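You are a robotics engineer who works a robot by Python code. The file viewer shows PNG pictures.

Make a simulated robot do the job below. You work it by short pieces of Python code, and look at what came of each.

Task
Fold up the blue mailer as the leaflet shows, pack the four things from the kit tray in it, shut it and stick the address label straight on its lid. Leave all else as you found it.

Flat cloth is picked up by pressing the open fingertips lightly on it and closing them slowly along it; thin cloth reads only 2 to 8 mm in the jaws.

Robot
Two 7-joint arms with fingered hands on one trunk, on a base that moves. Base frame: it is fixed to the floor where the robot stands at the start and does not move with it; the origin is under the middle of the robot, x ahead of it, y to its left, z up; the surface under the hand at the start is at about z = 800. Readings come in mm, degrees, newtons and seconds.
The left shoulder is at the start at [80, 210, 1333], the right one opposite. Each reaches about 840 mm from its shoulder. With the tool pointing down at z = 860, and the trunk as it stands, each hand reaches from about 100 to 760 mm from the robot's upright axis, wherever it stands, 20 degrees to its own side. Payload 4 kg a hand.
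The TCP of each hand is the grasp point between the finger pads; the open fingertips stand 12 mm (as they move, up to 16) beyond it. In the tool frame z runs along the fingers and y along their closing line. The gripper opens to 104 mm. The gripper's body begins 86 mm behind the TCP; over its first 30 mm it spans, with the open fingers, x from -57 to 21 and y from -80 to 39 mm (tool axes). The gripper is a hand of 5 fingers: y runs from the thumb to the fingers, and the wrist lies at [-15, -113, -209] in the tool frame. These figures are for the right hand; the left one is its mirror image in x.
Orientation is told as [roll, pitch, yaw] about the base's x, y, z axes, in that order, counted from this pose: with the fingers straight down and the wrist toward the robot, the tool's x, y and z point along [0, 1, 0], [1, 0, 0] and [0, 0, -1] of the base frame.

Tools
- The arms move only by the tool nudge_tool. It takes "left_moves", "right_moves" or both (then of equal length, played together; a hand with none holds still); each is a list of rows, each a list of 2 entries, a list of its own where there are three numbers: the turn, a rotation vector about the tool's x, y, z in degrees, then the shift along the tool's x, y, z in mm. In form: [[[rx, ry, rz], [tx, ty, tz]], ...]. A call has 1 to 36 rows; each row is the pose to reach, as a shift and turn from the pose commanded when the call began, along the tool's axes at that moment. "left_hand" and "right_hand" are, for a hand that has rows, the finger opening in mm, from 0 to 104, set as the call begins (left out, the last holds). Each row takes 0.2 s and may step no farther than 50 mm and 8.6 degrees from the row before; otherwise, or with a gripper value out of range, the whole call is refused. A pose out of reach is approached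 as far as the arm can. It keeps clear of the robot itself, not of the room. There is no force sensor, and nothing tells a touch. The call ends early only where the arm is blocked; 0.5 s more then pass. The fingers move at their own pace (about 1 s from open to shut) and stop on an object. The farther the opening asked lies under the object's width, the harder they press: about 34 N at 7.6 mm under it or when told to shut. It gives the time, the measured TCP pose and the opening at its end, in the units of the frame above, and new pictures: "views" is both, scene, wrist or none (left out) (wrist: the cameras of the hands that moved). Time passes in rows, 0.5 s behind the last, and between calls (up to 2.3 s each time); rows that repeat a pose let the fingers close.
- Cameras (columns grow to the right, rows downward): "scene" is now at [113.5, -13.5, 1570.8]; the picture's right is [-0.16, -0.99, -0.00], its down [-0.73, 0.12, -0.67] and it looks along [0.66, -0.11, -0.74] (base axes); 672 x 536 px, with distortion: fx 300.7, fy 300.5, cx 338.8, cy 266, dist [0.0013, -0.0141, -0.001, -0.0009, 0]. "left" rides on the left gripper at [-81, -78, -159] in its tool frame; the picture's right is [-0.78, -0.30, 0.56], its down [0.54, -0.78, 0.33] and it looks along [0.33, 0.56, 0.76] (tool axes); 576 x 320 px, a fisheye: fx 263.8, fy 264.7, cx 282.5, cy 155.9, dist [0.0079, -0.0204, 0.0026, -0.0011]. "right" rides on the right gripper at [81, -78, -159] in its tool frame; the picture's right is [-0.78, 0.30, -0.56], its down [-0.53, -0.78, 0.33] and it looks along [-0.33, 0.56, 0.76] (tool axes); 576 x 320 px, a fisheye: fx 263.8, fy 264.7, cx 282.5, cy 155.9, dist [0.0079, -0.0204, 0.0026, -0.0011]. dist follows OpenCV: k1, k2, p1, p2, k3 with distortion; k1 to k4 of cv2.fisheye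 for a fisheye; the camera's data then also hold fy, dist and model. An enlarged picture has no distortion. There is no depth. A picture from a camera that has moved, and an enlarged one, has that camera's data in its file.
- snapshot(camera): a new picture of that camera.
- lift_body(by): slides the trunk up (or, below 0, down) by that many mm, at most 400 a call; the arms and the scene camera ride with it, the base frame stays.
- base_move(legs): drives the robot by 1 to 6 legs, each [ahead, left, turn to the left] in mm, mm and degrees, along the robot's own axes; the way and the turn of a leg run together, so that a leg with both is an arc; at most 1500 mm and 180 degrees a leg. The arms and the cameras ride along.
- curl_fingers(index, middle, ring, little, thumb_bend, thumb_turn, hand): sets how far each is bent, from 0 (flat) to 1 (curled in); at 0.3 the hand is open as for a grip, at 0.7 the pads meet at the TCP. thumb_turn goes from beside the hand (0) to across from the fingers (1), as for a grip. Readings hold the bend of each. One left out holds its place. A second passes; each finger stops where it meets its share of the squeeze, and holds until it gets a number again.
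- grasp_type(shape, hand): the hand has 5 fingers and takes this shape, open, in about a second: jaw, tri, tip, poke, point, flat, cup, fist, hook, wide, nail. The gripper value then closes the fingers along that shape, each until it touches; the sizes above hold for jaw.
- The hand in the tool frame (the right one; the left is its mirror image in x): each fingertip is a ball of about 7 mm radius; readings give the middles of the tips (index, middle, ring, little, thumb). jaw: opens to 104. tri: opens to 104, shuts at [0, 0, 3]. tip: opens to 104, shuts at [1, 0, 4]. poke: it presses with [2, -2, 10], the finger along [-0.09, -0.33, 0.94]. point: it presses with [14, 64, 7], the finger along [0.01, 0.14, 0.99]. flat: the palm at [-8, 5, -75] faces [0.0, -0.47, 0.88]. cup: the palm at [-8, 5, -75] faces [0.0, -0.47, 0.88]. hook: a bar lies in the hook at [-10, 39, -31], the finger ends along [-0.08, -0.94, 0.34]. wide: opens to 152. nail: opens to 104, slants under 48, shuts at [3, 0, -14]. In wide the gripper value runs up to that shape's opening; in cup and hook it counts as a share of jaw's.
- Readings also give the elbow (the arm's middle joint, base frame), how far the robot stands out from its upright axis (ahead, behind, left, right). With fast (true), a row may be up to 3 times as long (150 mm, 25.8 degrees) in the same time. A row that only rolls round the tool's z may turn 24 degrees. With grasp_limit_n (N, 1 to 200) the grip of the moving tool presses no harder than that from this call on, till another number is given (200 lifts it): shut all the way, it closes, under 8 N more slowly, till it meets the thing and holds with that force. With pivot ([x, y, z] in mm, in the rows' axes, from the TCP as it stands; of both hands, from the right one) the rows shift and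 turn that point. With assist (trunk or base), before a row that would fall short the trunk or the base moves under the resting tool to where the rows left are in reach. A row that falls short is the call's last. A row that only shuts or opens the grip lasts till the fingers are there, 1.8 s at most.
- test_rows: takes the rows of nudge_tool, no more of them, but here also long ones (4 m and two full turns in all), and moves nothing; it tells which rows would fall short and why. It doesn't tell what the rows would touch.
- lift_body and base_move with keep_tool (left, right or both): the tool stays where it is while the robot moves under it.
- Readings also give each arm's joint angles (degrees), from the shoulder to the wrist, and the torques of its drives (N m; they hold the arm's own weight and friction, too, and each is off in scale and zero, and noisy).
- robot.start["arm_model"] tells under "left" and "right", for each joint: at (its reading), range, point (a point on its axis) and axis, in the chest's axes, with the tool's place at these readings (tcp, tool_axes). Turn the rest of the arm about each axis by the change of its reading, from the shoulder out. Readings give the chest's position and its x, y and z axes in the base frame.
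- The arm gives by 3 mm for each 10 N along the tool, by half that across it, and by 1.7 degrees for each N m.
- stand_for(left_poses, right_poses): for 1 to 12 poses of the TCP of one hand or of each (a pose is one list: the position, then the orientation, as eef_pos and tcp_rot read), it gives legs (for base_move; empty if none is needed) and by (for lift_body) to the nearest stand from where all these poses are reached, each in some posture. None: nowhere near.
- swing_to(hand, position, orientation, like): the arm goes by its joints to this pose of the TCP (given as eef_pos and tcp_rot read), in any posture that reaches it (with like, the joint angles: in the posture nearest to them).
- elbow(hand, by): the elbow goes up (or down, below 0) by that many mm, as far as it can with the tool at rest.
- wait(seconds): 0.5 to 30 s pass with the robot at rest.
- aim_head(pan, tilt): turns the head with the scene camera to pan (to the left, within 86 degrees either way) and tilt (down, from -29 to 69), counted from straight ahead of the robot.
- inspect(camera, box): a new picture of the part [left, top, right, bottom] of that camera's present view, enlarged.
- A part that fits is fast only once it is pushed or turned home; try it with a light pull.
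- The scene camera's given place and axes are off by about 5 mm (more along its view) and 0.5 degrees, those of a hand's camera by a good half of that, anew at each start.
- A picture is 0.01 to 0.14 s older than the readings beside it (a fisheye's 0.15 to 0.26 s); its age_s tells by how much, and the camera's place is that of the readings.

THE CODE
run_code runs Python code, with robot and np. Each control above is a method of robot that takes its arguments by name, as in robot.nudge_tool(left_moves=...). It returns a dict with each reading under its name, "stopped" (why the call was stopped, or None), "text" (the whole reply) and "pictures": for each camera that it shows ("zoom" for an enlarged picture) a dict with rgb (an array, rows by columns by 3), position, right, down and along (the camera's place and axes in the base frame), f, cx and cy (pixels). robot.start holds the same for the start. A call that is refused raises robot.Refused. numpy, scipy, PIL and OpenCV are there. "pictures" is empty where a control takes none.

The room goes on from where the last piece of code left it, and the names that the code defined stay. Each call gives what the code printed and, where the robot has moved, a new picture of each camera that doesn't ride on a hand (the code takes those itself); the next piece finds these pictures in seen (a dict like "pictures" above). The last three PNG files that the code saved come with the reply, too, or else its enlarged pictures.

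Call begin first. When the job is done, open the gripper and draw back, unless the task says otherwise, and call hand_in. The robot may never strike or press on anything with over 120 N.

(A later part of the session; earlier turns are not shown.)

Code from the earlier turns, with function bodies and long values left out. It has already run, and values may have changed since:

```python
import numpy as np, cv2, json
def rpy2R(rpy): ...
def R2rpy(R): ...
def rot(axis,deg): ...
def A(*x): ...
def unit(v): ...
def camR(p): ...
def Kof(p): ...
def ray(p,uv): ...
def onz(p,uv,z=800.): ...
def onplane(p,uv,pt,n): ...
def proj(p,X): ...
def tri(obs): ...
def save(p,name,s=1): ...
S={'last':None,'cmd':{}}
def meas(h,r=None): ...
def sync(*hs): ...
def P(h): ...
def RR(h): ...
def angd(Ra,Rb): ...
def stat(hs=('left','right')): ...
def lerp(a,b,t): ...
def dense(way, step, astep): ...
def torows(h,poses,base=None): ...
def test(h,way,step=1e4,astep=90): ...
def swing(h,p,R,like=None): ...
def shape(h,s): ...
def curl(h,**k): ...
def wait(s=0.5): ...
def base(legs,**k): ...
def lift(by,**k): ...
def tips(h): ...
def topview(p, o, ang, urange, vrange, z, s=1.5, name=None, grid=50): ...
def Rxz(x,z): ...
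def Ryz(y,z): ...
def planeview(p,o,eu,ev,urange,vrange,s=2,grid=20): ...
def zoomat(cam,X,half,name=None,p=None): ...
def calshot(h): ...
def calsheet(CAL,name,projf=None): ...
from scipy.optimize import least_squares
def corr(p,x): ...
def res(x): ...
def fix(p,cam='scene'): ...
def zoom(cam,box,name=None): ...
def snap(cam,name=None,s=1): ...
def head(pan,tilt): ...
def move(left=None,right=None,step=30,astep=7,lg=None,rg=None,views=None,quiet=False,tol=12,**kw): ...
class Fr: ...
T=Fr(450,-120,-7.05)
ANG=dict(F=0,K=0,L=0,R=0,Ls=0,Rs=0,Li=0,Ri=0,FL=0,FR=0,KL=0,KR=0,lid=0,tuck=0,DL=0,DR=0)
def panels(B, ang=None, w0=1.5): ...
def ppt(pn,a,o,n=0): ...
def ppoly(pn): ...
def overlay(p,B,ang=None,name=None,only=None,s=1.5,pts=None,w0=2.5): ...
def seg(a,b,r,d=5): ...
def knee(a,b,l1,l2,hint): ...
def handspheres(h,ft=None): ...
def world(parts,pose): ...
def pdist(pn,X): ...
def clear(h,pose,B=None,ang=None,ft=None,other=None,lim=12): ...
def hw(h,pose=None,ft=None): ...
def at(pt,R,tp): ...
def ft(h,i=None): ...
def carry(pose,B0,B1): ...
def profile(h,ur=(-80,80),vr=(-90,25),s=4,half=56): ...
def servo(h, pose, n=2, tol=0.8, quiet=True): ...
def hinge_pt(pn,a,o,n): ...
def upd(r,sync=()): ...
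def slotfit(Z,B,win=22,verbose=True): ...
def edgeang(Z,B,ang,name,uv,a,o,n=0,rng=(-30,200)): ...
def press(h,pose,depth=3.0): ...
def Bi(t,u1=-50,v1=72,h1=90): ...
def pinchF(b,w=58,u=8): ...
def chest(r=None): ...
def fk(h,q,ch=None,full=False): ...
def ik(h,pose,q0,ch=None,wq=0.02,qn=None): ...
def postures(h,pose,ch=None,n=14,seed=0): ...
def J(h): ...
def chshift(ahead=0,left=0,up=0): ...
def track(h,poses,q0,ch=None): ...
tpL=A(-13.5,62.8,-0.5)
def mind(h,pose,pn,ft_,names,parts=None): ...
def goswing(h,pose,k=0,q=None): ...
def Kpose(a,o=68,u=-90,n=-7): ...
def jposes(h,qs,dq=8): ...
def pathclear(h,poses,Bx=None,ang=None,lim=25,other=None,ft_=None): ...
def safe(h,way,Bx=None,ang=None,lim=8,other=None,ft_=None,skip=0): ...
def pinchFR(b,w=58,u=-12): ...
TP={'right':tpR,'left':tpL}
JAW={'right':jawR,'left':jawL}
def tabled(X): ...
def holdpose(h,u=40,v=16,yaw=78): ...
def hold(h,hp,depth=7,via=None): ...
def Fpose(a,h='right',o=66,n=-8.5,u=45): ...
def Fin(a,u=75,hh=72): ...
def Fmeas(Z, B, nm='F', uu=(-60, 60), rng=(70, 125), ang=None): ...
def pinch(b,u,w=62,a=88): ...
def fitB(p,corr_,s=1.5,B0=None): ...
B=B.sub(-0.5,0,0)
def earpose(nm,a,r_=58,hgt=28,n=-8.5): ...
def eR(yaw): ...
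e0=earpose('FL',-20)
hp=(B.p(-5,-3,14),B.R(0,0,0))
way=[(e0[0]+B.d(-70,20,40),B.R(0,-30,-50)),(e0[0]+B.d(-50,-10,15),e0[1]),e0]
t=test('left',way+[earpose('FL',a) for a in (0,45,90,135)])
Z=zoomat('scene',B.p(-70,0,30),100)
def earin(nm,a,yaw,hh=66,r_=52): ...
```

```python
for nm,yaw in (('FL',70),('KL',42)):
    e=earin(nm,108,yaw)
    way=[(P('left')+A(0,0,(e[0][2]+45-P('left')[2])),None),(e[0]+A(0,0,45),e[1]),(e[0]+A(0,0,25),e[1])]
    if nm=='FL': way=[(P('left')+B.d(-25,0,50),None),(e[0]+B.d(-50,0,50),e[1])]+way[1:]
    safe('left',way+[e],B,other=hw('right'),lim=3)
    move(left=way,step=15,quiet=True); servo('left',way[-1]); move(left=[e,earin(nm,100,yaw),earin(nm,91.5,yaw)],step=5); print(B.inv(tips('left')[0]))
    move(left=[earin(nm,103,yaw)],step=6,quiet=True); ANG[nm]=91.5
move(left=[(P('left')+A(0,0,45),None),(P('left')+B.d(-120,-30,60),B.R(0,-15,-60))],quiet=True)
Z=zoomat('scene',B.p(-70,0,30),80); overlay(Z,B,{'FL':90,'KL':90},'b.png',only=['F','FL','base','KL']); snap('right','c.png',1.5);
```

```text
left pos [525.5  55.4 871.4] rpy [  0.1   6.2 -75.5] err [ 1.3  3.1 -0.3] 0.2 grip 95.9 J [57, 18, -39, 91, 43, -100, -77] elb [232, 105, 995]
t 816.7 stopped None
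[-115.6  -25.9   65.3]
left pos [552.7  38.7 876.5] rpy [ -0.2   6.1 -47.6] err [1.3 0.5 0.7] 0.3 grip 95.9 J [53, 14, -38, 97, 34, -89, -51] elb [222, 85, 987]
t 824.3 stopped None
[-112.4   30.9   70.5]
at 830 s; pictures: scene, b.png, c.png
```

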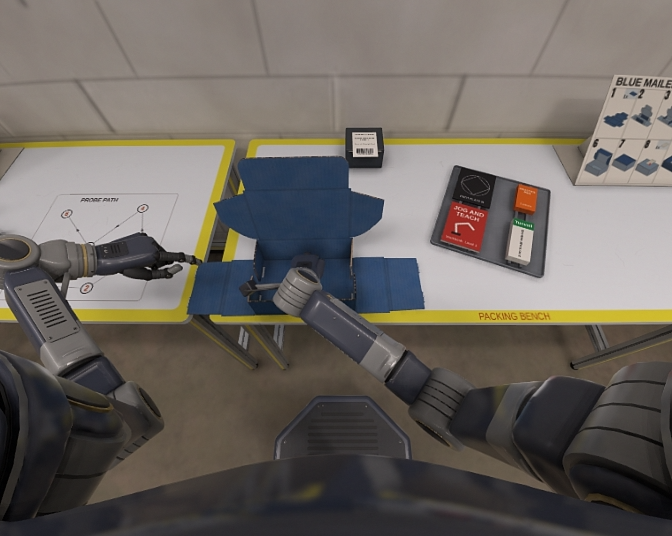

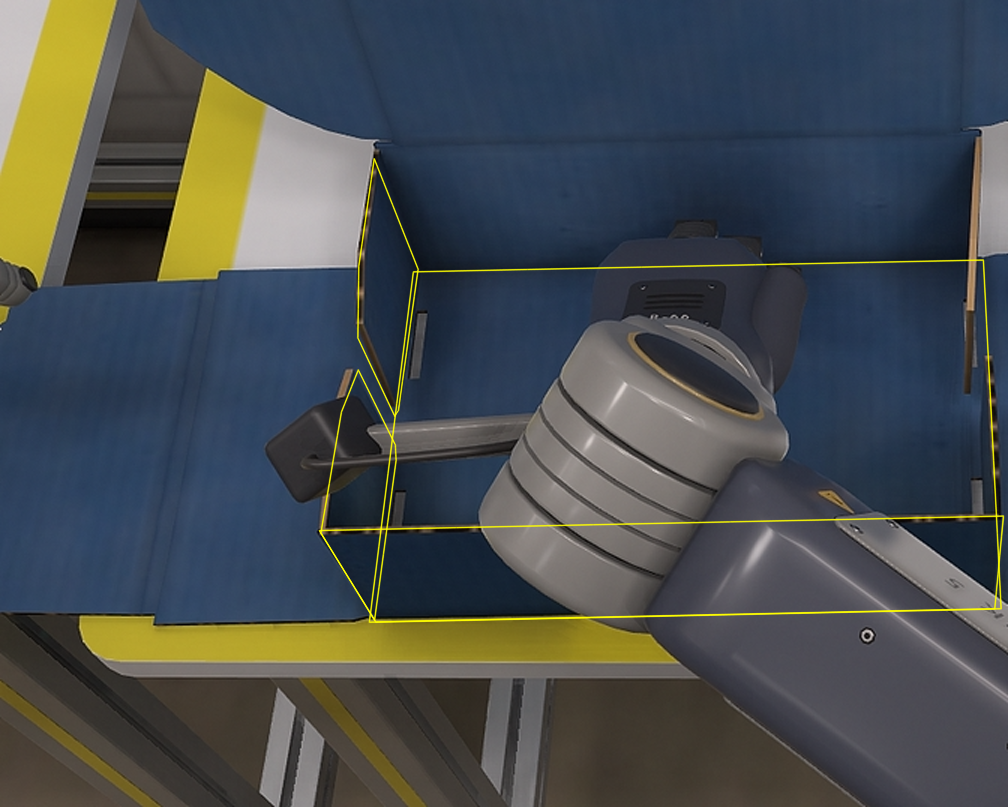

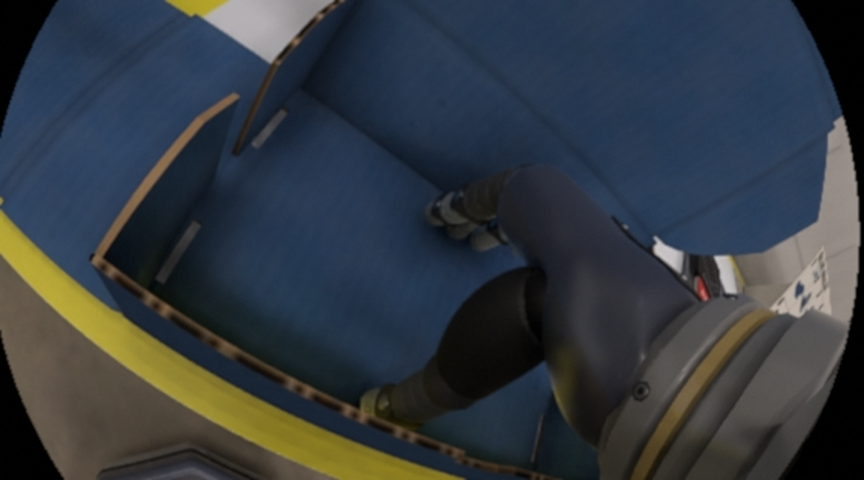

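```python
ANG['FL']=87.5; ANG['K']=87.5; ANG['F']=92
e=earpose('FL',72,hgt=40); way=[(e[0]+B.d(-30,0,40),e[1]),e]
safe('left',way,B,other=hw('right'),lim=3); move(left=way,step=20,quiet=True); servo('left',earpose('FL',78,hgt=40))
move(left=[earpose('FL',90,hgt=40)],step=4,quiet=True); print(B.inv(tips('left')[0]))
move(left=[earpose('FL',75,hgt=40),(e[0]+B.d(-60,-40,110),B.R(0,-30,-40))],step=15,quiet=True); ANG['FL']=90.5
move(right=[(P('right')+A(0,0,16),None),(B.p(-5,-5,60),B.R(0,0,0)),(B.p(0,-20,140),B.R(0,0,0)),(B.p(140,-25,150),B.R(0,0,80))],step=20); sync()
base([[-50,0,0]],keep_tool='both'); lift(-70,keep_tool='both'); stat()
p=head(3,52)
Z=zoomat('scene',B.p(-20,0,30),110); B=slotfit(Z,B); overlay(Z,B,None,'a.png',only=['F','FL','FR','KR','base','KL','L','Li','K']);
```

```text
[-129.3  -22.9   38.4]
right pos [ 504.  -262.1  950. ] rpy [ 0.  -0.2 74.1] err [ 0.  -0.4  0. ] 0.5 grip 100.7 J [-8, 21, 1, 98, 37, -104, -60] elb [231, -380, 998]
t 845.5 stopped None
[42.3, -157.0, -6.9] None
[45.4, -156.4, 1215.5] None
left pos [496.8 140.  917.6] rpy [  0.3 -29.9 -46. ] err [0. 0. 0.] 0.0 grip 95.9 J [71, 16, -18, 95, 74, -98, -72] elb [166, 101, 922]
right pos [ 505.  -263.2  952.1] rpy [ 0.2 -0.2 74.3] err [0. 0. 0.] 0.0 grip 100.7 J [-7, 37, 1, 90, 38, -111, -56] elb [260, -374, 966]
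t 849.2 stopped None
slots found 1 [[-117.5   41.4]]
at 850 s; pictures: scene, a.png
```

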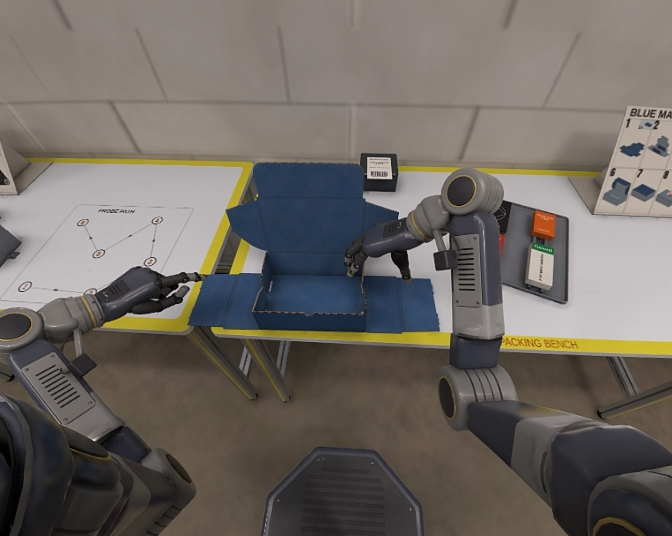

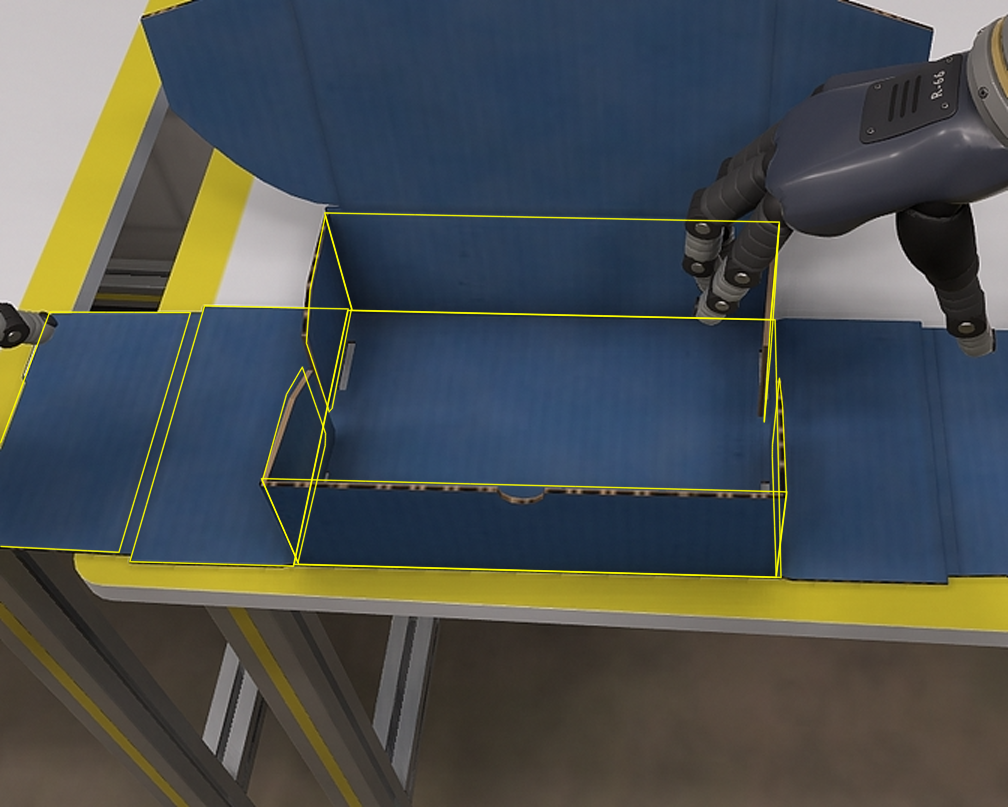

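```python
ANG.update(FL=92.5,KL=91,F=91)
def _tabled(X):
    q=T.inv(X); u,v,z=q.T
    def slab(u0,u1):
        du=np.maximum(np.maximum(u0+30-u,u-(u1-30)),0); dv=np.maximum(-7+30-v,0); dh=np.hypot(du,dv)-30
        dz=np.maximum(z,-30-z); return np.where((dh>0)&(dz>0),np.hypot(dh,dz),np.maximum(dh,dz))
    return np.minimum(slab(-245,1250),slab(-1800,-293))
def sidehold(h,uf=56,v=0):
    sg=1 if h=='right' else -1; R=B.R(0,0,sg*88); return at(B.p(sg*uf,v+12,10),R,JAW[h][1])
hp=sidehold('right'); print(clear('right',hp,B))
way=[(hp[0]+B.d(0,-12,110),hp[1]),(hp[0]+A(0,0,12),hp[1])]; safe('right',way,B,lim=2); move(right=way,step=20,quiet=True); servo('right',(hp[0]+A(0,0,9),hp[1])); press('right',hp,10)
def sideang(sd,t):
    # t: 0..90 outer wall rising, beyond 90 the inner wall rolls on
    th=min(t,90); s=0.36*min(th,10+0.23*th)+max(t-90,0)/2
    return {sd:th,sd+'s':s,sd+'i':s}
def sidepose(sd,t,o=50):
    h='right' if sd=='R' else 'left'; sg=1 if h=='right' else -1
    pn=panels(B,sideang(sd,t))[sd+'i']; a=np.interp(t,[0,40,90,130],[-58,-56,-45,-30]); n=np.interp(t,[0,40,70],[-17,-12,-8.5]); o=np.interp(t,[0,40,90],[o,o,58])
    return at(ppt(pn,a,o,n),B.R(0,np.interp(t,[0,45,90,160],[-54,-48,-38,-18]),sg*np.interp(t,[0,30,90,160],[10,15,35,50])),TP[h])
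for t in (0,10,25,45,70,90,110,130,150,165): print(t,T.inv(sidepose('L',t)[0]+sidepose('L',t)[1]@tpL),clear('left',sidepose('L',t),B,sideang('L',t),other=hw('right'),lim=14))
s0=sidepose('L',0); way=[(s0[0]+T.d(0,-60,90),s0[1]),(s0[0]+T.d(0,-60,-6),s0[1]),(s0[0]+T.d(0,0,-6),s0[1])]
print(test('left',way+[sidepose('L',t) for t in (0,25,45,90,130,165)]))
```

```text
middle/base:-1 index/base:1 thumb/R:1 middle/table:2 ring/base:3 index/table:4 thumb/table:4
press right z 12.3 over cmd 8.4 tips [10.7 10.2 13.4 32.7  9.9] [-0.97, 4.44, -0.41, 1.34, -0.75, 0.41, -0.07]
0 [-269.4   26.7  -15.5] index/Li:-4 ring/table:9 little/table:10 middle/table:11
10 [-270.4   27.1   17.5] index/Li:-4 ring/table:8 little/table:10 middle/table:11
25 [-259.1   28.2   59. ] index/Li:-4
45 [-227.7   30.9  104.5] index/Li:-1
70 [-168.4   38.1  141.9] index/Li:0
90 [-113.6   44.   149.3] index/Li:-0
110 [-94.   52.1 140.8] index/Li:-0
130 [-78.4  60.  126.1] index/Li:-0
150 [-68.4  60.3 107.2] index/Li:-0
165 [-65.4  60.4  91.4] index/Li:-1 thumb/Li:11 middle/Li:12 middle/Ls:12
every row is in reach
left fingertips at the last pose, as now bent (base frame): [[517.0, -62.0, 891.0], [489.0, 20.0, 925.0], [499.0, 33.0, 929.0], [508.0, 40.0, 933.0], [493.0, -32.0, 907.0]]
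at 854 s; pictures: scene
```

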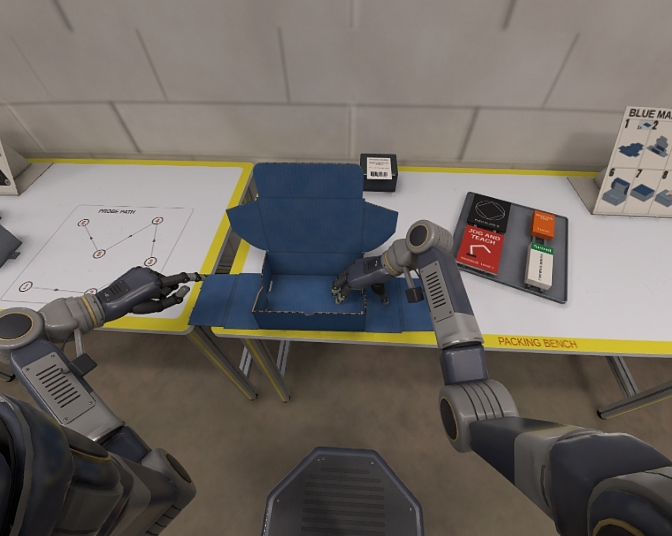

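```python
way=[(s0[0]+T.d(0,-65,100),s0[1]),(s0[0]+T.d(0,-65,-10),s0[1]),(s0[0]+T.d(0,0,-10),s0[1])]
safe('left',way,B,lim=3,other=hw('right')); move(left=way[:2],step=25); servo('left',way[1],quiet=False); snap('left','b.png',1.5)
move(left=way[2:],step=10); print(T.inv(tips('left')[0]))
move(left=[sidepose('L',t) for t in (0,10,20,32,45)],step=8); print(ft('left',0),S['last']['left_joint torques'])
Z=zoomat('scene',B.p(-100,0,60),120); overlay(Z,B,sideang('L',45),'a.png',only=['F','FL','base','KL','L','Li','K']); snap('left','c.png',1.5);
```

```text
left pos [414.9 176.7 723.7] rpy [  0.2 -54.2 -15.5] err [1.5 1.9 0.3] 0.3 grip 95.9 J [85, -3, 0, 57, 89, -93, -126] elb [138, 6, 918]
t 857.7 stopped None
servo err [-0.3  0.2 -0.4]
left pos [477.6 167.1 721.3] rpy [  0.  -54.2 -15.6] err [-0.3  0.2 -2.1] 0.2 grip 95.9 J [77, -1, -8, 54, 98, -81, -127] elb [139, 21, 915]
t 862.3 stopped None
[-269.3   25.1  -28.7]
left pos [475.5 133.9 857.6] rpy [ -0.6 -48.2 -24.8] err [-1.3  1.6  0.1] 0.5 grip 95.9 J [78, -8, -11, 93, 84, -85, -95] elb [122, -15, 918]
t 867.3 stopped None
[-13.9  61.3  -0.5] [-0.41, 3.48, -1.31, 5.28, 1.44, -0.42, -0.04]
at 870 s; pictures: scene, b.png, a.png, c.png
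```

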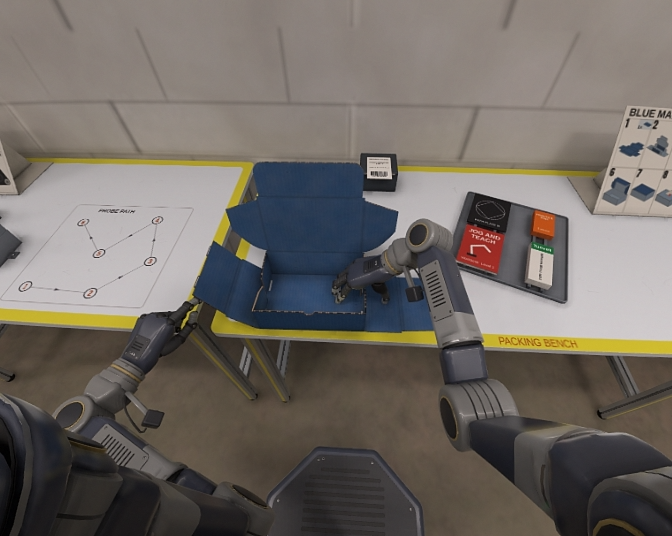

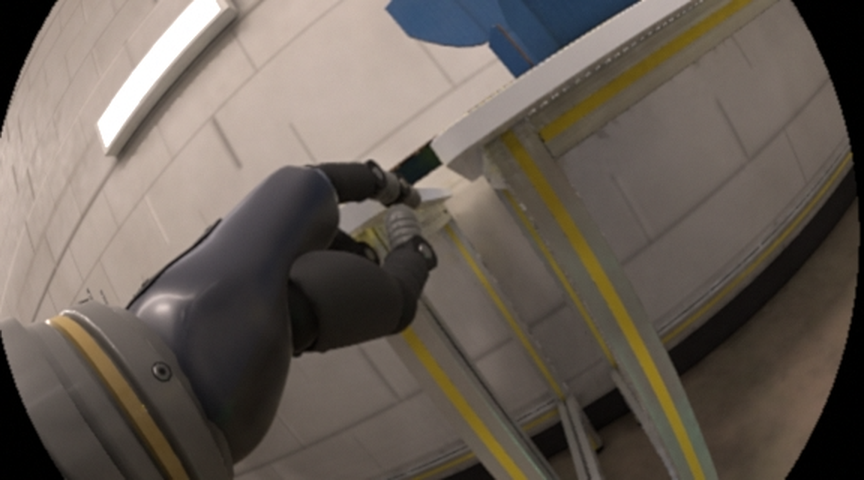

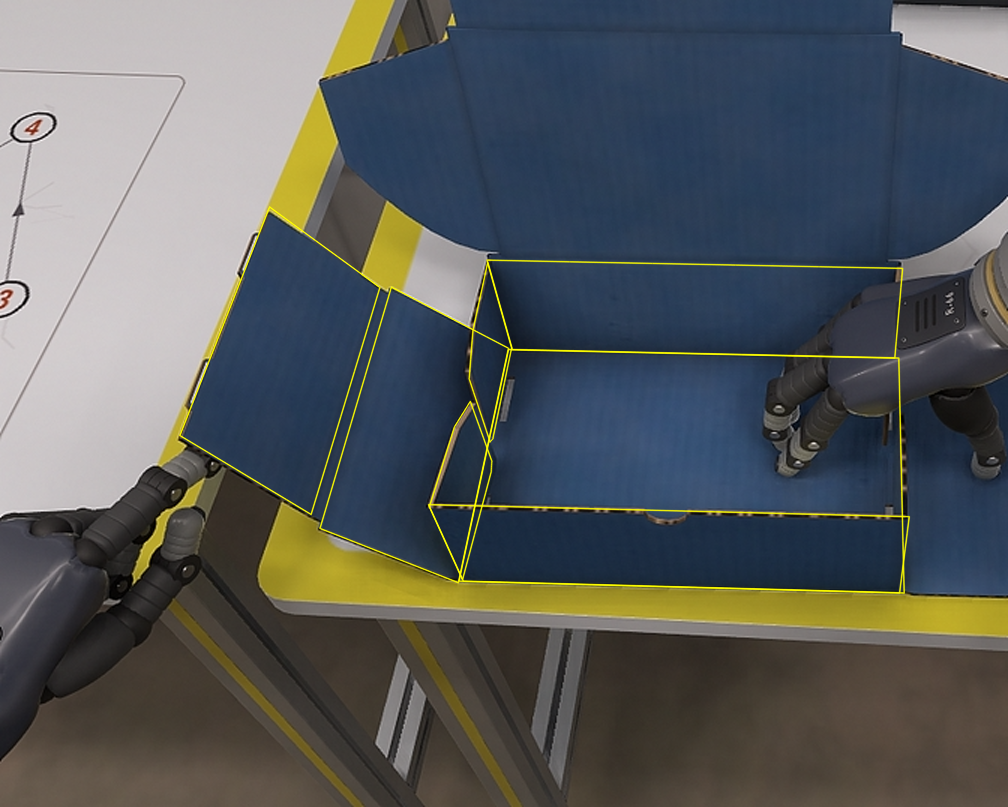

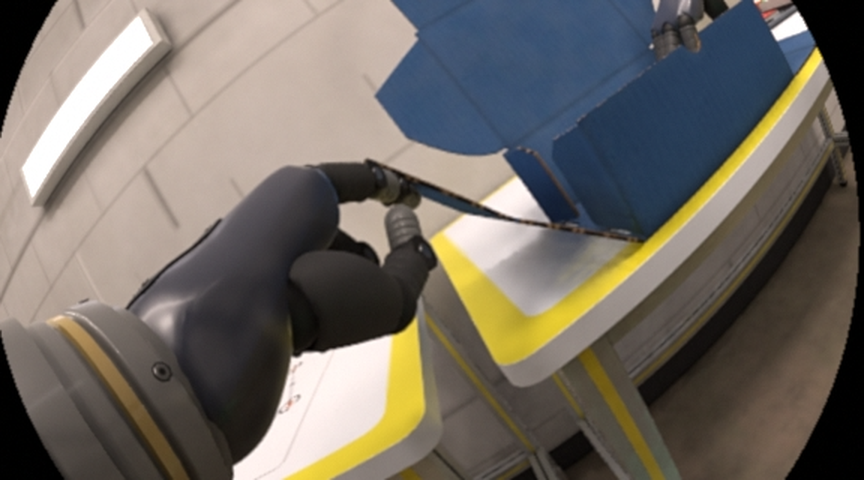

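```python
move(left=[sidepose('L',t) for t in (58,70,80,90)],step=8); print(ft('left',0),S['last']['left_joint torques'])
Z=zoomat('scene',B.p(-90,0,80),110); overlay(Z,B,sideang('L',90),'a.png',only=['F','FL','base','KL','L','Li','K'])
move(left=[sidepose('L',t) for t in (103,116,130)],step=8); print(ft('left',0),S['last']['left_joint torques'])
Z=zoomat('scene',B.p(-90,0,80),110); overlay(Z,B,sideang('L',130),'b.png',only=['F','FL','base','KL','L','Li','K']); snap('left','c.png',1.5);
```

```text
left pos [477.8  31.2 910.9] rpy [ -0.3 -38.5 -40. ] err [-1.2  1.7  0.7] 0.6 grip 95.9 J [68, -9, -19, 111, 71, -86, -76] elb [109, -12, 923]
t 875.7 stopped None
[-13.2  60.5   0.1] [-0.73, 1.8, -1.64, 5.34, 1.41, 0.01, -0.01]
left pos [492.8   2.2 898.1] rpy [  0.1 -27.  -49.2] err [0.1 0.7 0.5] 0.5 grip 95.9 J [60, 0, -26, 109, 61, -87, -67] elb [128, 32, 913]
t 879.2 stopped None
[-13.5  62.7  -0.6] [-0.75, 3.29, -1.02, 5.02, 0.91, 0.25, -0.01]
at 882 s; pictures: scene, a.png, b.png, c.png
```

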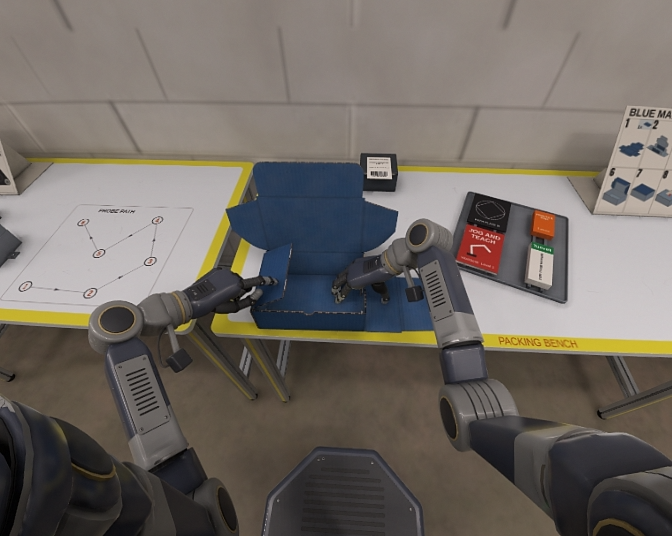

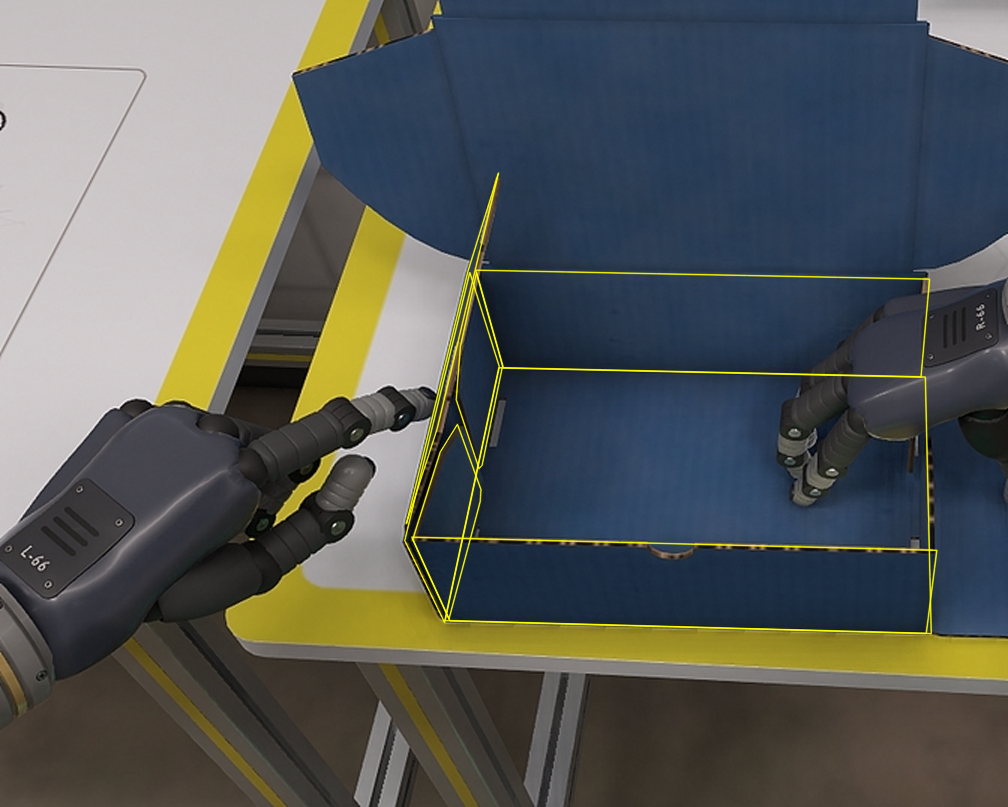

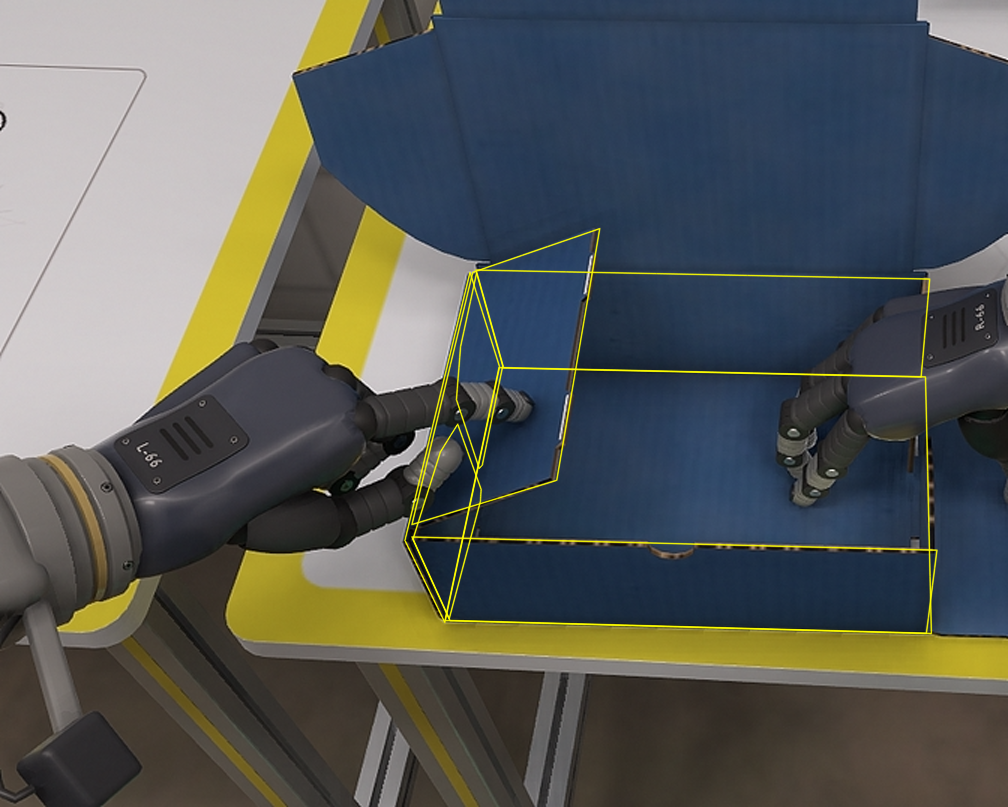

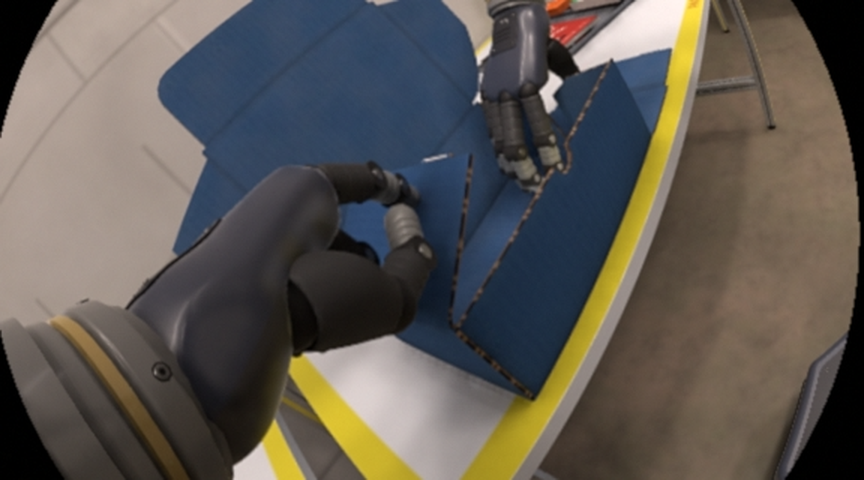

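```python
def sidepose(sd,t,o=50):
    h='right' if sd=='R' else 'left'; sg=1 if h=='right' else -1
    pn=panels(B,sideang(sd,t))[sd+'i']; a=np.interp(t,[0,40,90,130],[-58,-56,-45,-30]); n=np.interp(t,[0,40,70],[-17,-12,-8.5]); o=np.interp(t,[0,40,90,150,190],[o,o,58,58,64])
    return at(ppt(pn,a,o,n),B.R(0,np.interp(t,[0,45,90,130,160,190],[-54,-48,-38,-26.5,-10,12]),sg*np.interp(t,[0,30,90,160],[10,15,35,50])),TP[h])
for t in (145,160,175,190): print(t,clear('left',sidepose('L',t),B,sideang('L',t),other=hw('right'),lim=14))
print(test('left',[sidepose('L',t) for t in (145,160,175,190)]))
move(left=[sidepose('L',t) for t in (145,160,172,183)],step=8); print(ft('left',0),S['last']['left_joint torques'])
Z=zoomat('scene',B.p(-90,0,80),110); overlay(Z,B,sideang('L',183),'b.png',only=['F','FL','base','KL','L','Li','K']); snap('left','c.png',1.5);
```

```text
145 index/Li:0
160 index/Li:0
175 index/Li:0
190 index/Li:0 ring/Li:11 ring/Ls:11 middle/Li:14 middle/Ls:14
every row is in reach
left fingertips at the last pose, as now bent (base frame): [[516.0, -64.0, 862.0], [504.0, -4.0, 933.0], [515.0, 6.0, 939.0], [526.0, 13.0, 942.0], [499.0, -44.0, 895.0]]
left pos [493.5  -5.3 876.6] rpy [  0.1   6.3 -55.1] err [ 0.1  0.8 -0.7] 0.7 grip 0.0 J [47, 21, -41, 106, 38, -98, -40] elb [209, 112, 930]
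t 885.9 stopped None
[-14.3  61.6  -0.1] [-0.37, 6.32, 0.14, 4.11, 0.37, 0.13, -0.01]
at 888 s; pictures: scene, b.png, c.png
```

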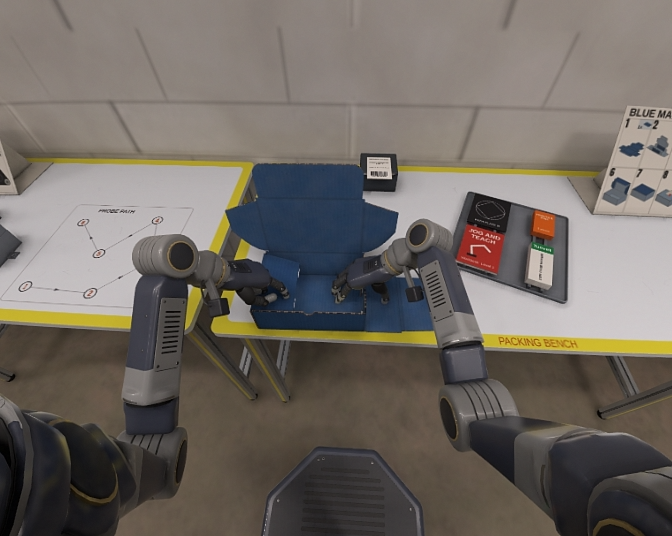

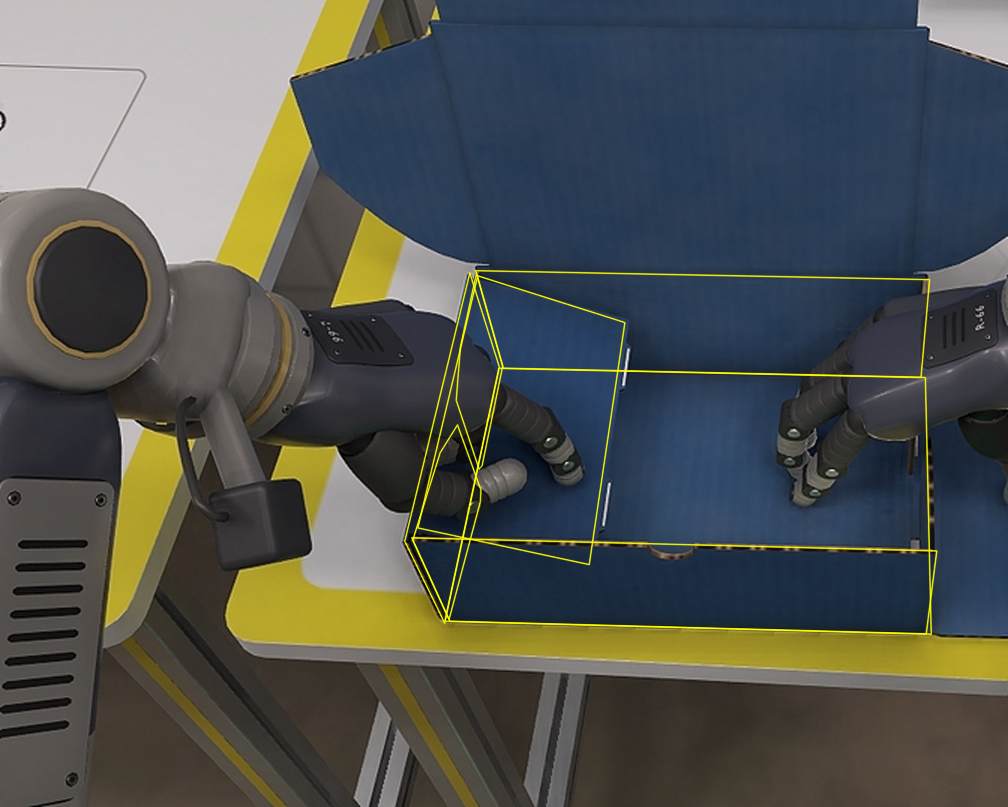

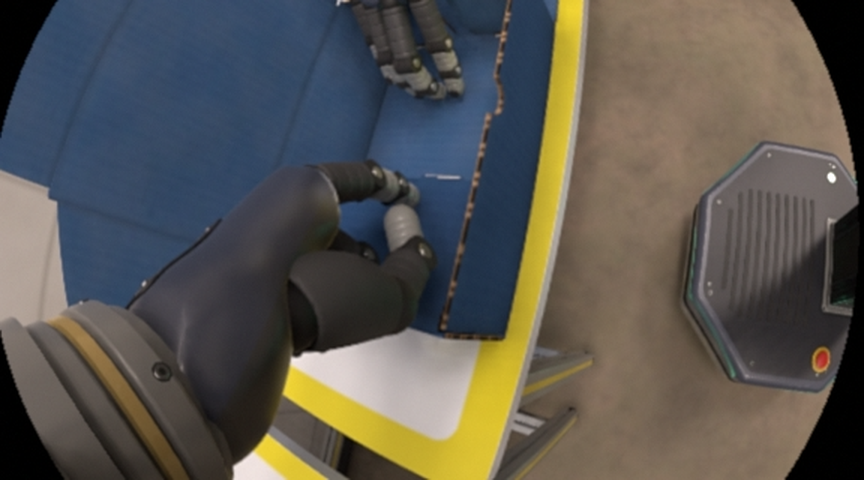

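```python
e=sidepose('L',160)
move(left=[e,(e[0]+B.d(-15,0,45),e[1]),(e[0]+B.d(-50,0,95),e[1]),(e[0]+B.d(-150,-10,125),B.R(0,-25,-70))],step=12); wait(1)
Z=zoomat('scene',B.p(-90,0,80),110); Zs=Z; overlay(Z,B,{'L':60,'Ls':35,'Li':35},'b.png',only=['F','FL','base','KL','L','Li','K']); snap('left','c.png',1.5);
```

```text
left pos [ 495.4  147.  1010.1] rpy [  0.3 -25.3 -75.5] err [-2.8  1.6 -0.2] 0.4 grip 96.0 J [70, 46, -33, 80, 95, -112, -69] elb [226, 229, 996]
t 895.0 stopped None
at 899 s; pictures: scene, b.png, c.png
```

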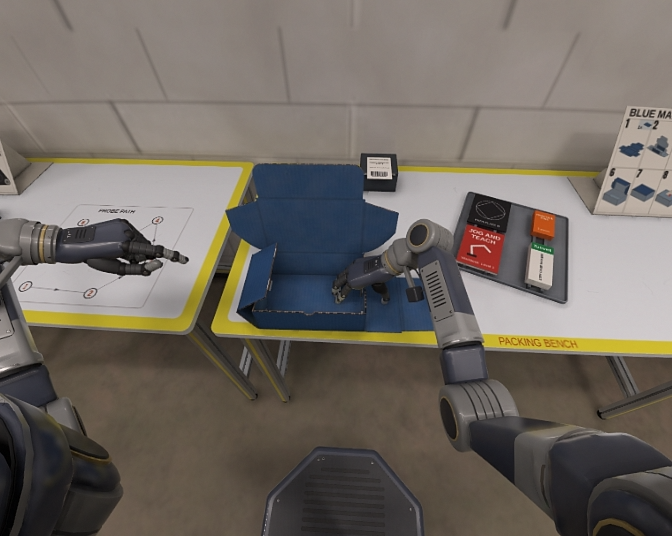

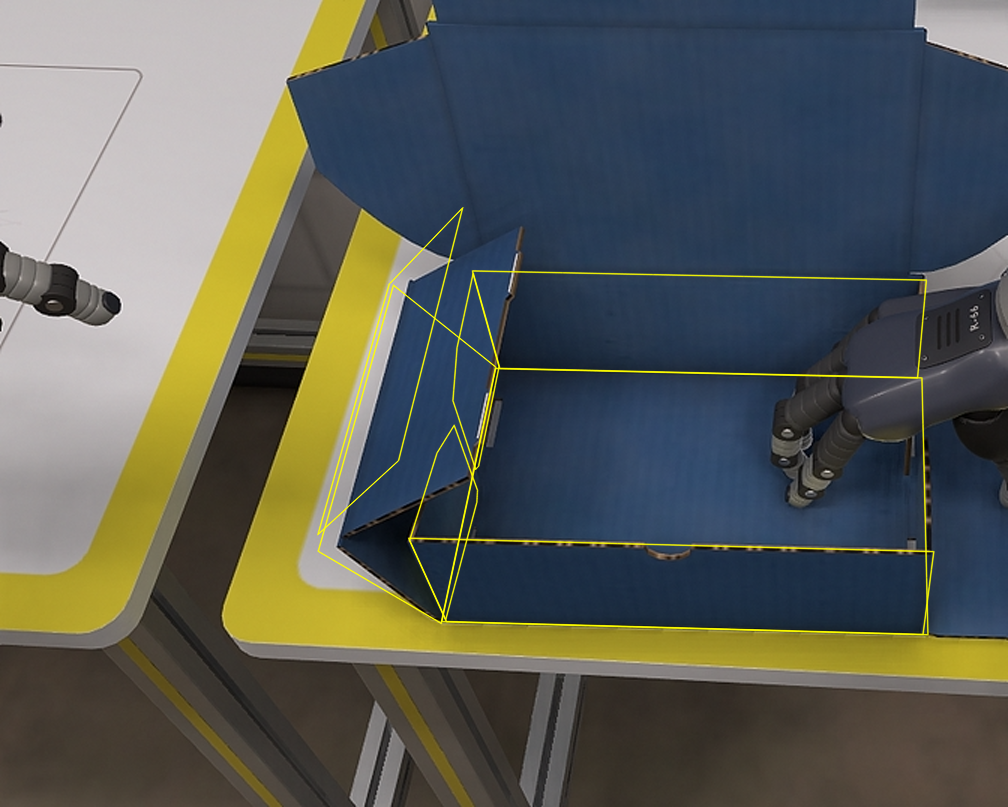

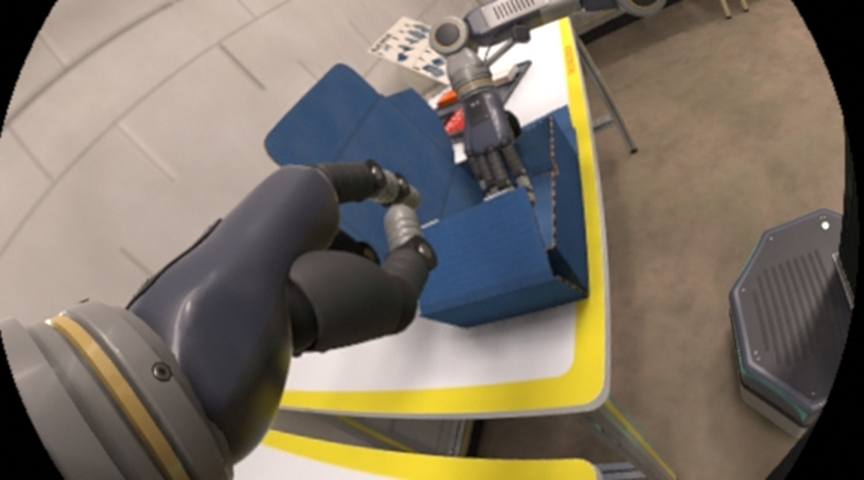

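```python
def fitang(Z,B,names,pts,x0,s=1.5,tie=None):
    def mk(x):
        d=dict(zip(names,x)); 
        if tie: d.update({k:d[v] for k,v in tie.items()})
        return d
    def res(x):
        pn=panels(B,mk(x)); return np.concatenate([(proj(Z,ppt(pn[n],a,o))[0]+.5)*s-.5-uv for n,a,o,uv in pts])
    so=least_squares(res,x0); print('angles',dict(zip(names,so.x.round(1))),'res',res(so.x)); return mk(so.x)
rest=fitang(Zs,B,['L','Ls'],[('L',-81,84,(341,547)),('Li',74,82,(521,227)),('Li',-74,82,(476,478))],[67,40],tie={'Li':'Ls'})
def jawft(h,g):
    f=JAW[h].copy(); t=(104-g)/104; sh=np.array([[6,7,4],[-11,7,4],[-27,8,0],[-42,10,-12],[0,-8,3]],float)*(A(1,1,1) if h=='right' else A(-1,1,1))
    op=np.array([[6,59,3],[-11,59,4],[-28,60,0],[-43,57,-19],[0,-60,2]],float)*(A(1,1,1) if h=='right' else A(-1,1,1)); return op+(sh-op)*t
def rollpose(sd,th,sig,ot,oi,extra=0):
    h='right' if sd=='R' else 'left'; sg=1 if h=='right' else -1
    ang={sd:th,sd+'s':sig/2,sd+'i':sig/2}; pn=panels(B,ang)
    a=ppt(pn[sd],-8,ot,-9); c=ppt(pn[sd+'i'],-8,oi,-8.5-extra); y=unit(c-a); x=B.d(0,-sg,0)
    R=np.c_[x,y,np.cross(x,y)]; R=rot([0,0,1],-sg*2)@R
    return ((a+c)/2-3*R[:,2],R),np.linalg.norm(c-a)-15,ang
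def rollseq(th0,s0): return [(th0-8,s0,68,64,14),(th0,s0,68,64,8),(80,s0,68,63,6),(90,s0,68,62,3),(90,100,66,61,0),(90,120,58,60,0),(90,135,52,58,0),(90,148,46,56,0),(90,158,42,54,0),(90,167,39,53,0),(90,174,37,52,0),(90,180,36,52,0)]
RS=[rollpose('L',*q) for q in rollseq(rest['L'],2*rest['Ls'])]
for ps,g,ang in RS: print(round(g,1),B.inv(ps[0]),R2rpy(ps[1]),clear('left',ps,B,ang,jawft('left',g),other=hw('right'),lim=6))
```

```text
angles {'L': np.float64(69.1), 'Ls': np.float64(38.8)} res [-0.4 -0.5  4.6 -0.3 -3.8  0.2]
76.2 [-149.7   -8.1  100. ] [  0.  -67.8 -93.5] thumb/L:0
73.7 [-134.    -8.1  100.4] [ -0.  -56.3 -93.5] thumb/L:0
72.0 [-115.2   -8.1   99.5] [  0.  -44.4 -93.5] thumb/L:0 middle/Li:5 index/Li:6
70.0 [-98.4  -8.1  95.1] [ -0.  -32.8 -93.5] thumb/L:0 middle/Li:2 index/Li:2 thumb/FL:6
63.6 [-95.3  -8.   80.5] [  0.  -15.  -93.5] middle/Li:-1 index/Li:-0 thumb/L:0 ring/Li:3 thumb/Ls:4 thumb/FL:6
56.6 [-97.2  -8.   65.9] [  0.   -5.5 -93.5] middle/Li:-1 index/Li:-1 thumb/L:0 ring/Li:2 thumb/Ls:4 thumb/FL:6
47.5 [-101.2   -8.    56.3] [  0.    0.3 -93.5] middle/Li:-1 index/Li:-1 thumb/L:-0 ring/Li:2 thumb/Ls:3 thumb/FL:6
37.7 [-106.   -8.   49.] [  0.    3.3 -93.5] middle/Li:-1 index/Li:-1 thumb/L:-0 ring/Li:1 thumb/Ls:4 thumb/FL:6
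29.1 [-110.3   -8.    44.7] [  0.    4.6 -93.5] middle/Li:-1 index/Li:-1 thumb/L:-0 ring/Li:1 thumb/Ls:5 thumb/FL:6
21.4 [-114.1   -8.    41.5] [  0.    6.2 -93.5] thumb/L:-5 thumb/Ls:-5 middle/Li:-1 thumb/Li:-1 index/Li:-0 ring/Li:0 thumb/FL:2
15.1 [-117.2   -8.    39.7] [ -0.    6.6 -93.5] thumb/L:-6 thumb/Ls:-6 middle/Li:-1 index/Li:-0 thumb/Li:-0 ring/Li:0 thumb/FL:2
9.8 [-119.8   -8.    38.5] [ -0.    9.3 -93.5] thumb/L:-7 thumb/Ls:-7 thumb/Li:-2 middle/Li:-1 index/Li:-0 ring/Li:0 index/FL:1
at 899 s; pictures: none, as the robot has not moved
```

```python
def rollseq(th0,s0): return [(th0-6,s0,70,64,20),(th0,s0,70,64,12),(80,s0,70,63,8),(90,s0,68,62,3),(90,100,66,61,0),(90,120,60,60,0),(90,135,54,58,0),(90,148,47,56,0),(90,158,41,53,0),(90,167,37,51,0),(90,174,36,50,0),(90,180,35,50,0)]
RS=[rollpose('L',*q) for q in rollseq(rest['L'],2*rest['Ls'])]
print([(round(g),round(R2rpy(ps[1])[1])) for ps,g,a in RS])
shape('left','jaw'); move(left=[None],lg=84,quiet=True); sync('left')
p0=RS[0][0]; way=[(p0[0]+B.d(-70,0,50),p0[1]),(p0[0]+B.d(-20,0,10),p0[1])]
safe('left',way+[p0],B,rest,lim=3,other=hw('right')); t=test('left',way+[q[0] for q in RS]); print(t); assert 'every row' in t
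move(left=way,step=20); servo('left',way[-1],quiet=False)
move(left=[q[0] for q in RS[:3]],step=8,astep=4); 
move(left=[None,RS[3][0]],lg=RS[3][1],step=8,astep=4); print(B.inv(tips('left')))
Z=zoomat('scene',B.p(-90,0,80),110); overlay(Z,B,RS[3][2],'b.png',only=['F','FL','base','KL','L','Li','K']); snap('left','c.png',1.5);
```

```text
[(78, -68), (74, -58), (72, -45), (70, -33), (64, -15), (56, -4), (48, 2), (38, 4), (29, 2), (21, 0), (15, 1), (10, 2)]
left hand would fall short: row 2, 3 (row 2: joint 6 at its end (1 is at the shoulder); short by 12.0 mm and 6.0 degrees; another posture of the arm reaches the last pose; with assist the robot looks for a place from which the rows are in reach)
left fingertips at the last pose, as now bent (base frame): [[542.0, 3.0, 946.0], [559.0, 2.0, 946.0], [575.0, 4.0, 949.0], [592.0, 17.0, 953.0], [550.0, 40.0, 855.0]]
Traceback (most recent call last):
  File "code98", line 7, in <module>
    safe('left',way+[p0],B,rest,lim=3,other=hw('right')); t=test('left',way+[q[0] for q in RS]); print(t); assert 'every row' in t
    ~~~~^^^^^^^^^^^^^^^^^^^^^^^^^^^^^^^^^^^^^^^^^^^^^^^^
  File "code51", line 6, in safe
    if 'every row' not in t: print(t); raise RuntimeError('path not in reach')
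                                       ^^^^^^^^^^^^^^^^^^^^^^^^^^^^^^^^^^^^^^^
RuntimeError: path not in reach
at 905 s; pictures: scene
```

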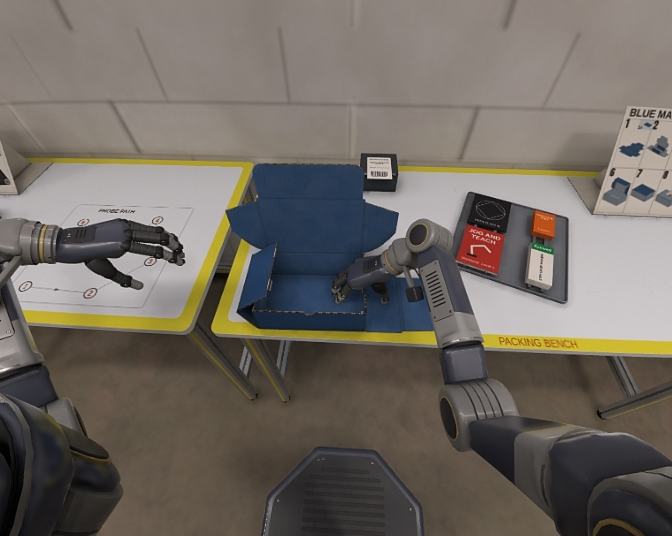

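```python
def thumbpose(sd,th,pit,yaw,g=100,ot=70):
    h='right' if sd=='R' else 'left'; sg=1 if h=='right' else -1
    return at(ppt(panels(B,{sd:th})[sd],-10,ot,-9),B.R(0,pit,sg*yaw),jawft(h,g)[4])
s2=rest['Ls']
pre=[thumbpose('L',58,-50,72),thumbpose('L',69,-47,72),thumbpose('L',80,-40,80),thumbpose('L',87,-34,88)]
for ps,th in zip(pre,(69,69,80,87)): print(clear('left',ps,B,{'L':th,'Ls':s2,'Li':s2},jawft('left',100),other=hw('right'),lim=12))
way=[(pre[0][0]+B.d(-60,-10,50),pre[0][1]),(pre[0][0]+B.d(-10,0,6),pre[0][1])]
print(test('left',way+pre+[q[0] for q in RS[3:]]))
```

```text
index/Li:8 middle/Li:10
thumb/L:-0 thumb/Ls:-0 thumb/Li:4 middle/Li:6 index/Li:7 ring/Li:12
thumb/L:-0 thumb/Ls:2 thumb/Li:6 middle/Li:11
thumb/L:-0 thumb/Ls:2 thumb/Li:7 thumb/FL:9
every row is in reach
left fingertips at the last pose, as now bent (base frame): [[537.0, -53.0, 831.0], [554.0, -54.0, 831.0], [570.0, -56.0, 835.0], [586.0, -57.0, 850.0], [549.0, 46.0, 836.0]]
at 908 s; pictures: scene
```

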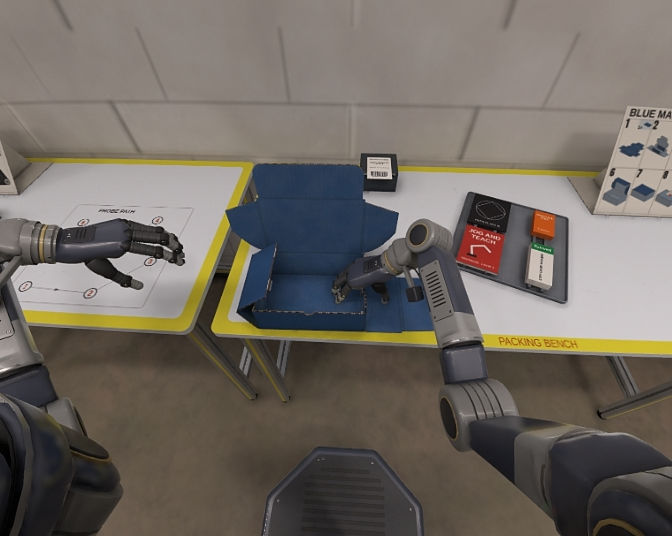

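```python
move(left=[None],lg=100,quiet=True); safe('left',way,B,rest,lim=3,other=hw('right'))
move(left=way,step=20); servo('left',way[-1],quiet=False)
move(left=pre,step=8,astep=4)
move(left=[thumbpose('L',88,-33,88,g=85)],step=8,quiet=True)
move(left=[None,RS[3][0]],lg=85,step=8,quiet=True)
move(left=[None],lg=70); print(B.inv(tips('left')))
Z=zoomat('scene',B.p(-90,0,80),110); overlay(Z,B,RS[3][2],'b.png',only=['F','FL','base','KL','L','Li','K']); snap('left','c.png',1.5);
```

```text
left pos [556.7  18.9 908.2] rpy [ -0.5 -50.1 -77. ] err [-0.2  0.1  0.4] 0.3 grip 96.7 J [59, 33, -41, 60, 108, -94, -93] elb [230, 168, 952]
t 914.8 stopped None
servo err [-0.2  0.1  0.4]
left pos [543.  -36.4 903.5] rpy [  0.  -33.8 -93.6] err [ 0.7 -1.3 -1.6] 0.2 grip 95.5 J [49, 40, -47, 64, 100, -95, -88] elb [273, 179, 978]
t 917.6 stopped None
left pos [544.2 -26.7 894.3] rpy [  0.  -32.9 -93.4] err [ 0.7 -0.7 -0.8] 0.1 grip 77.7 J [50, 41, -49, 63, 100, -95, -90] elb [274, 182, 978]
t 921.9 stopped None
[[ -61.3  -12.   112.7]
 [ -57.8    4.6  115.7]
 [ -63.6   20.4  117. ]
 [ -69.7   35.1  129. ]
 [-134.9   -8.4   65.2]]
at 924 s; pictures: scene, b.png, c.png
```

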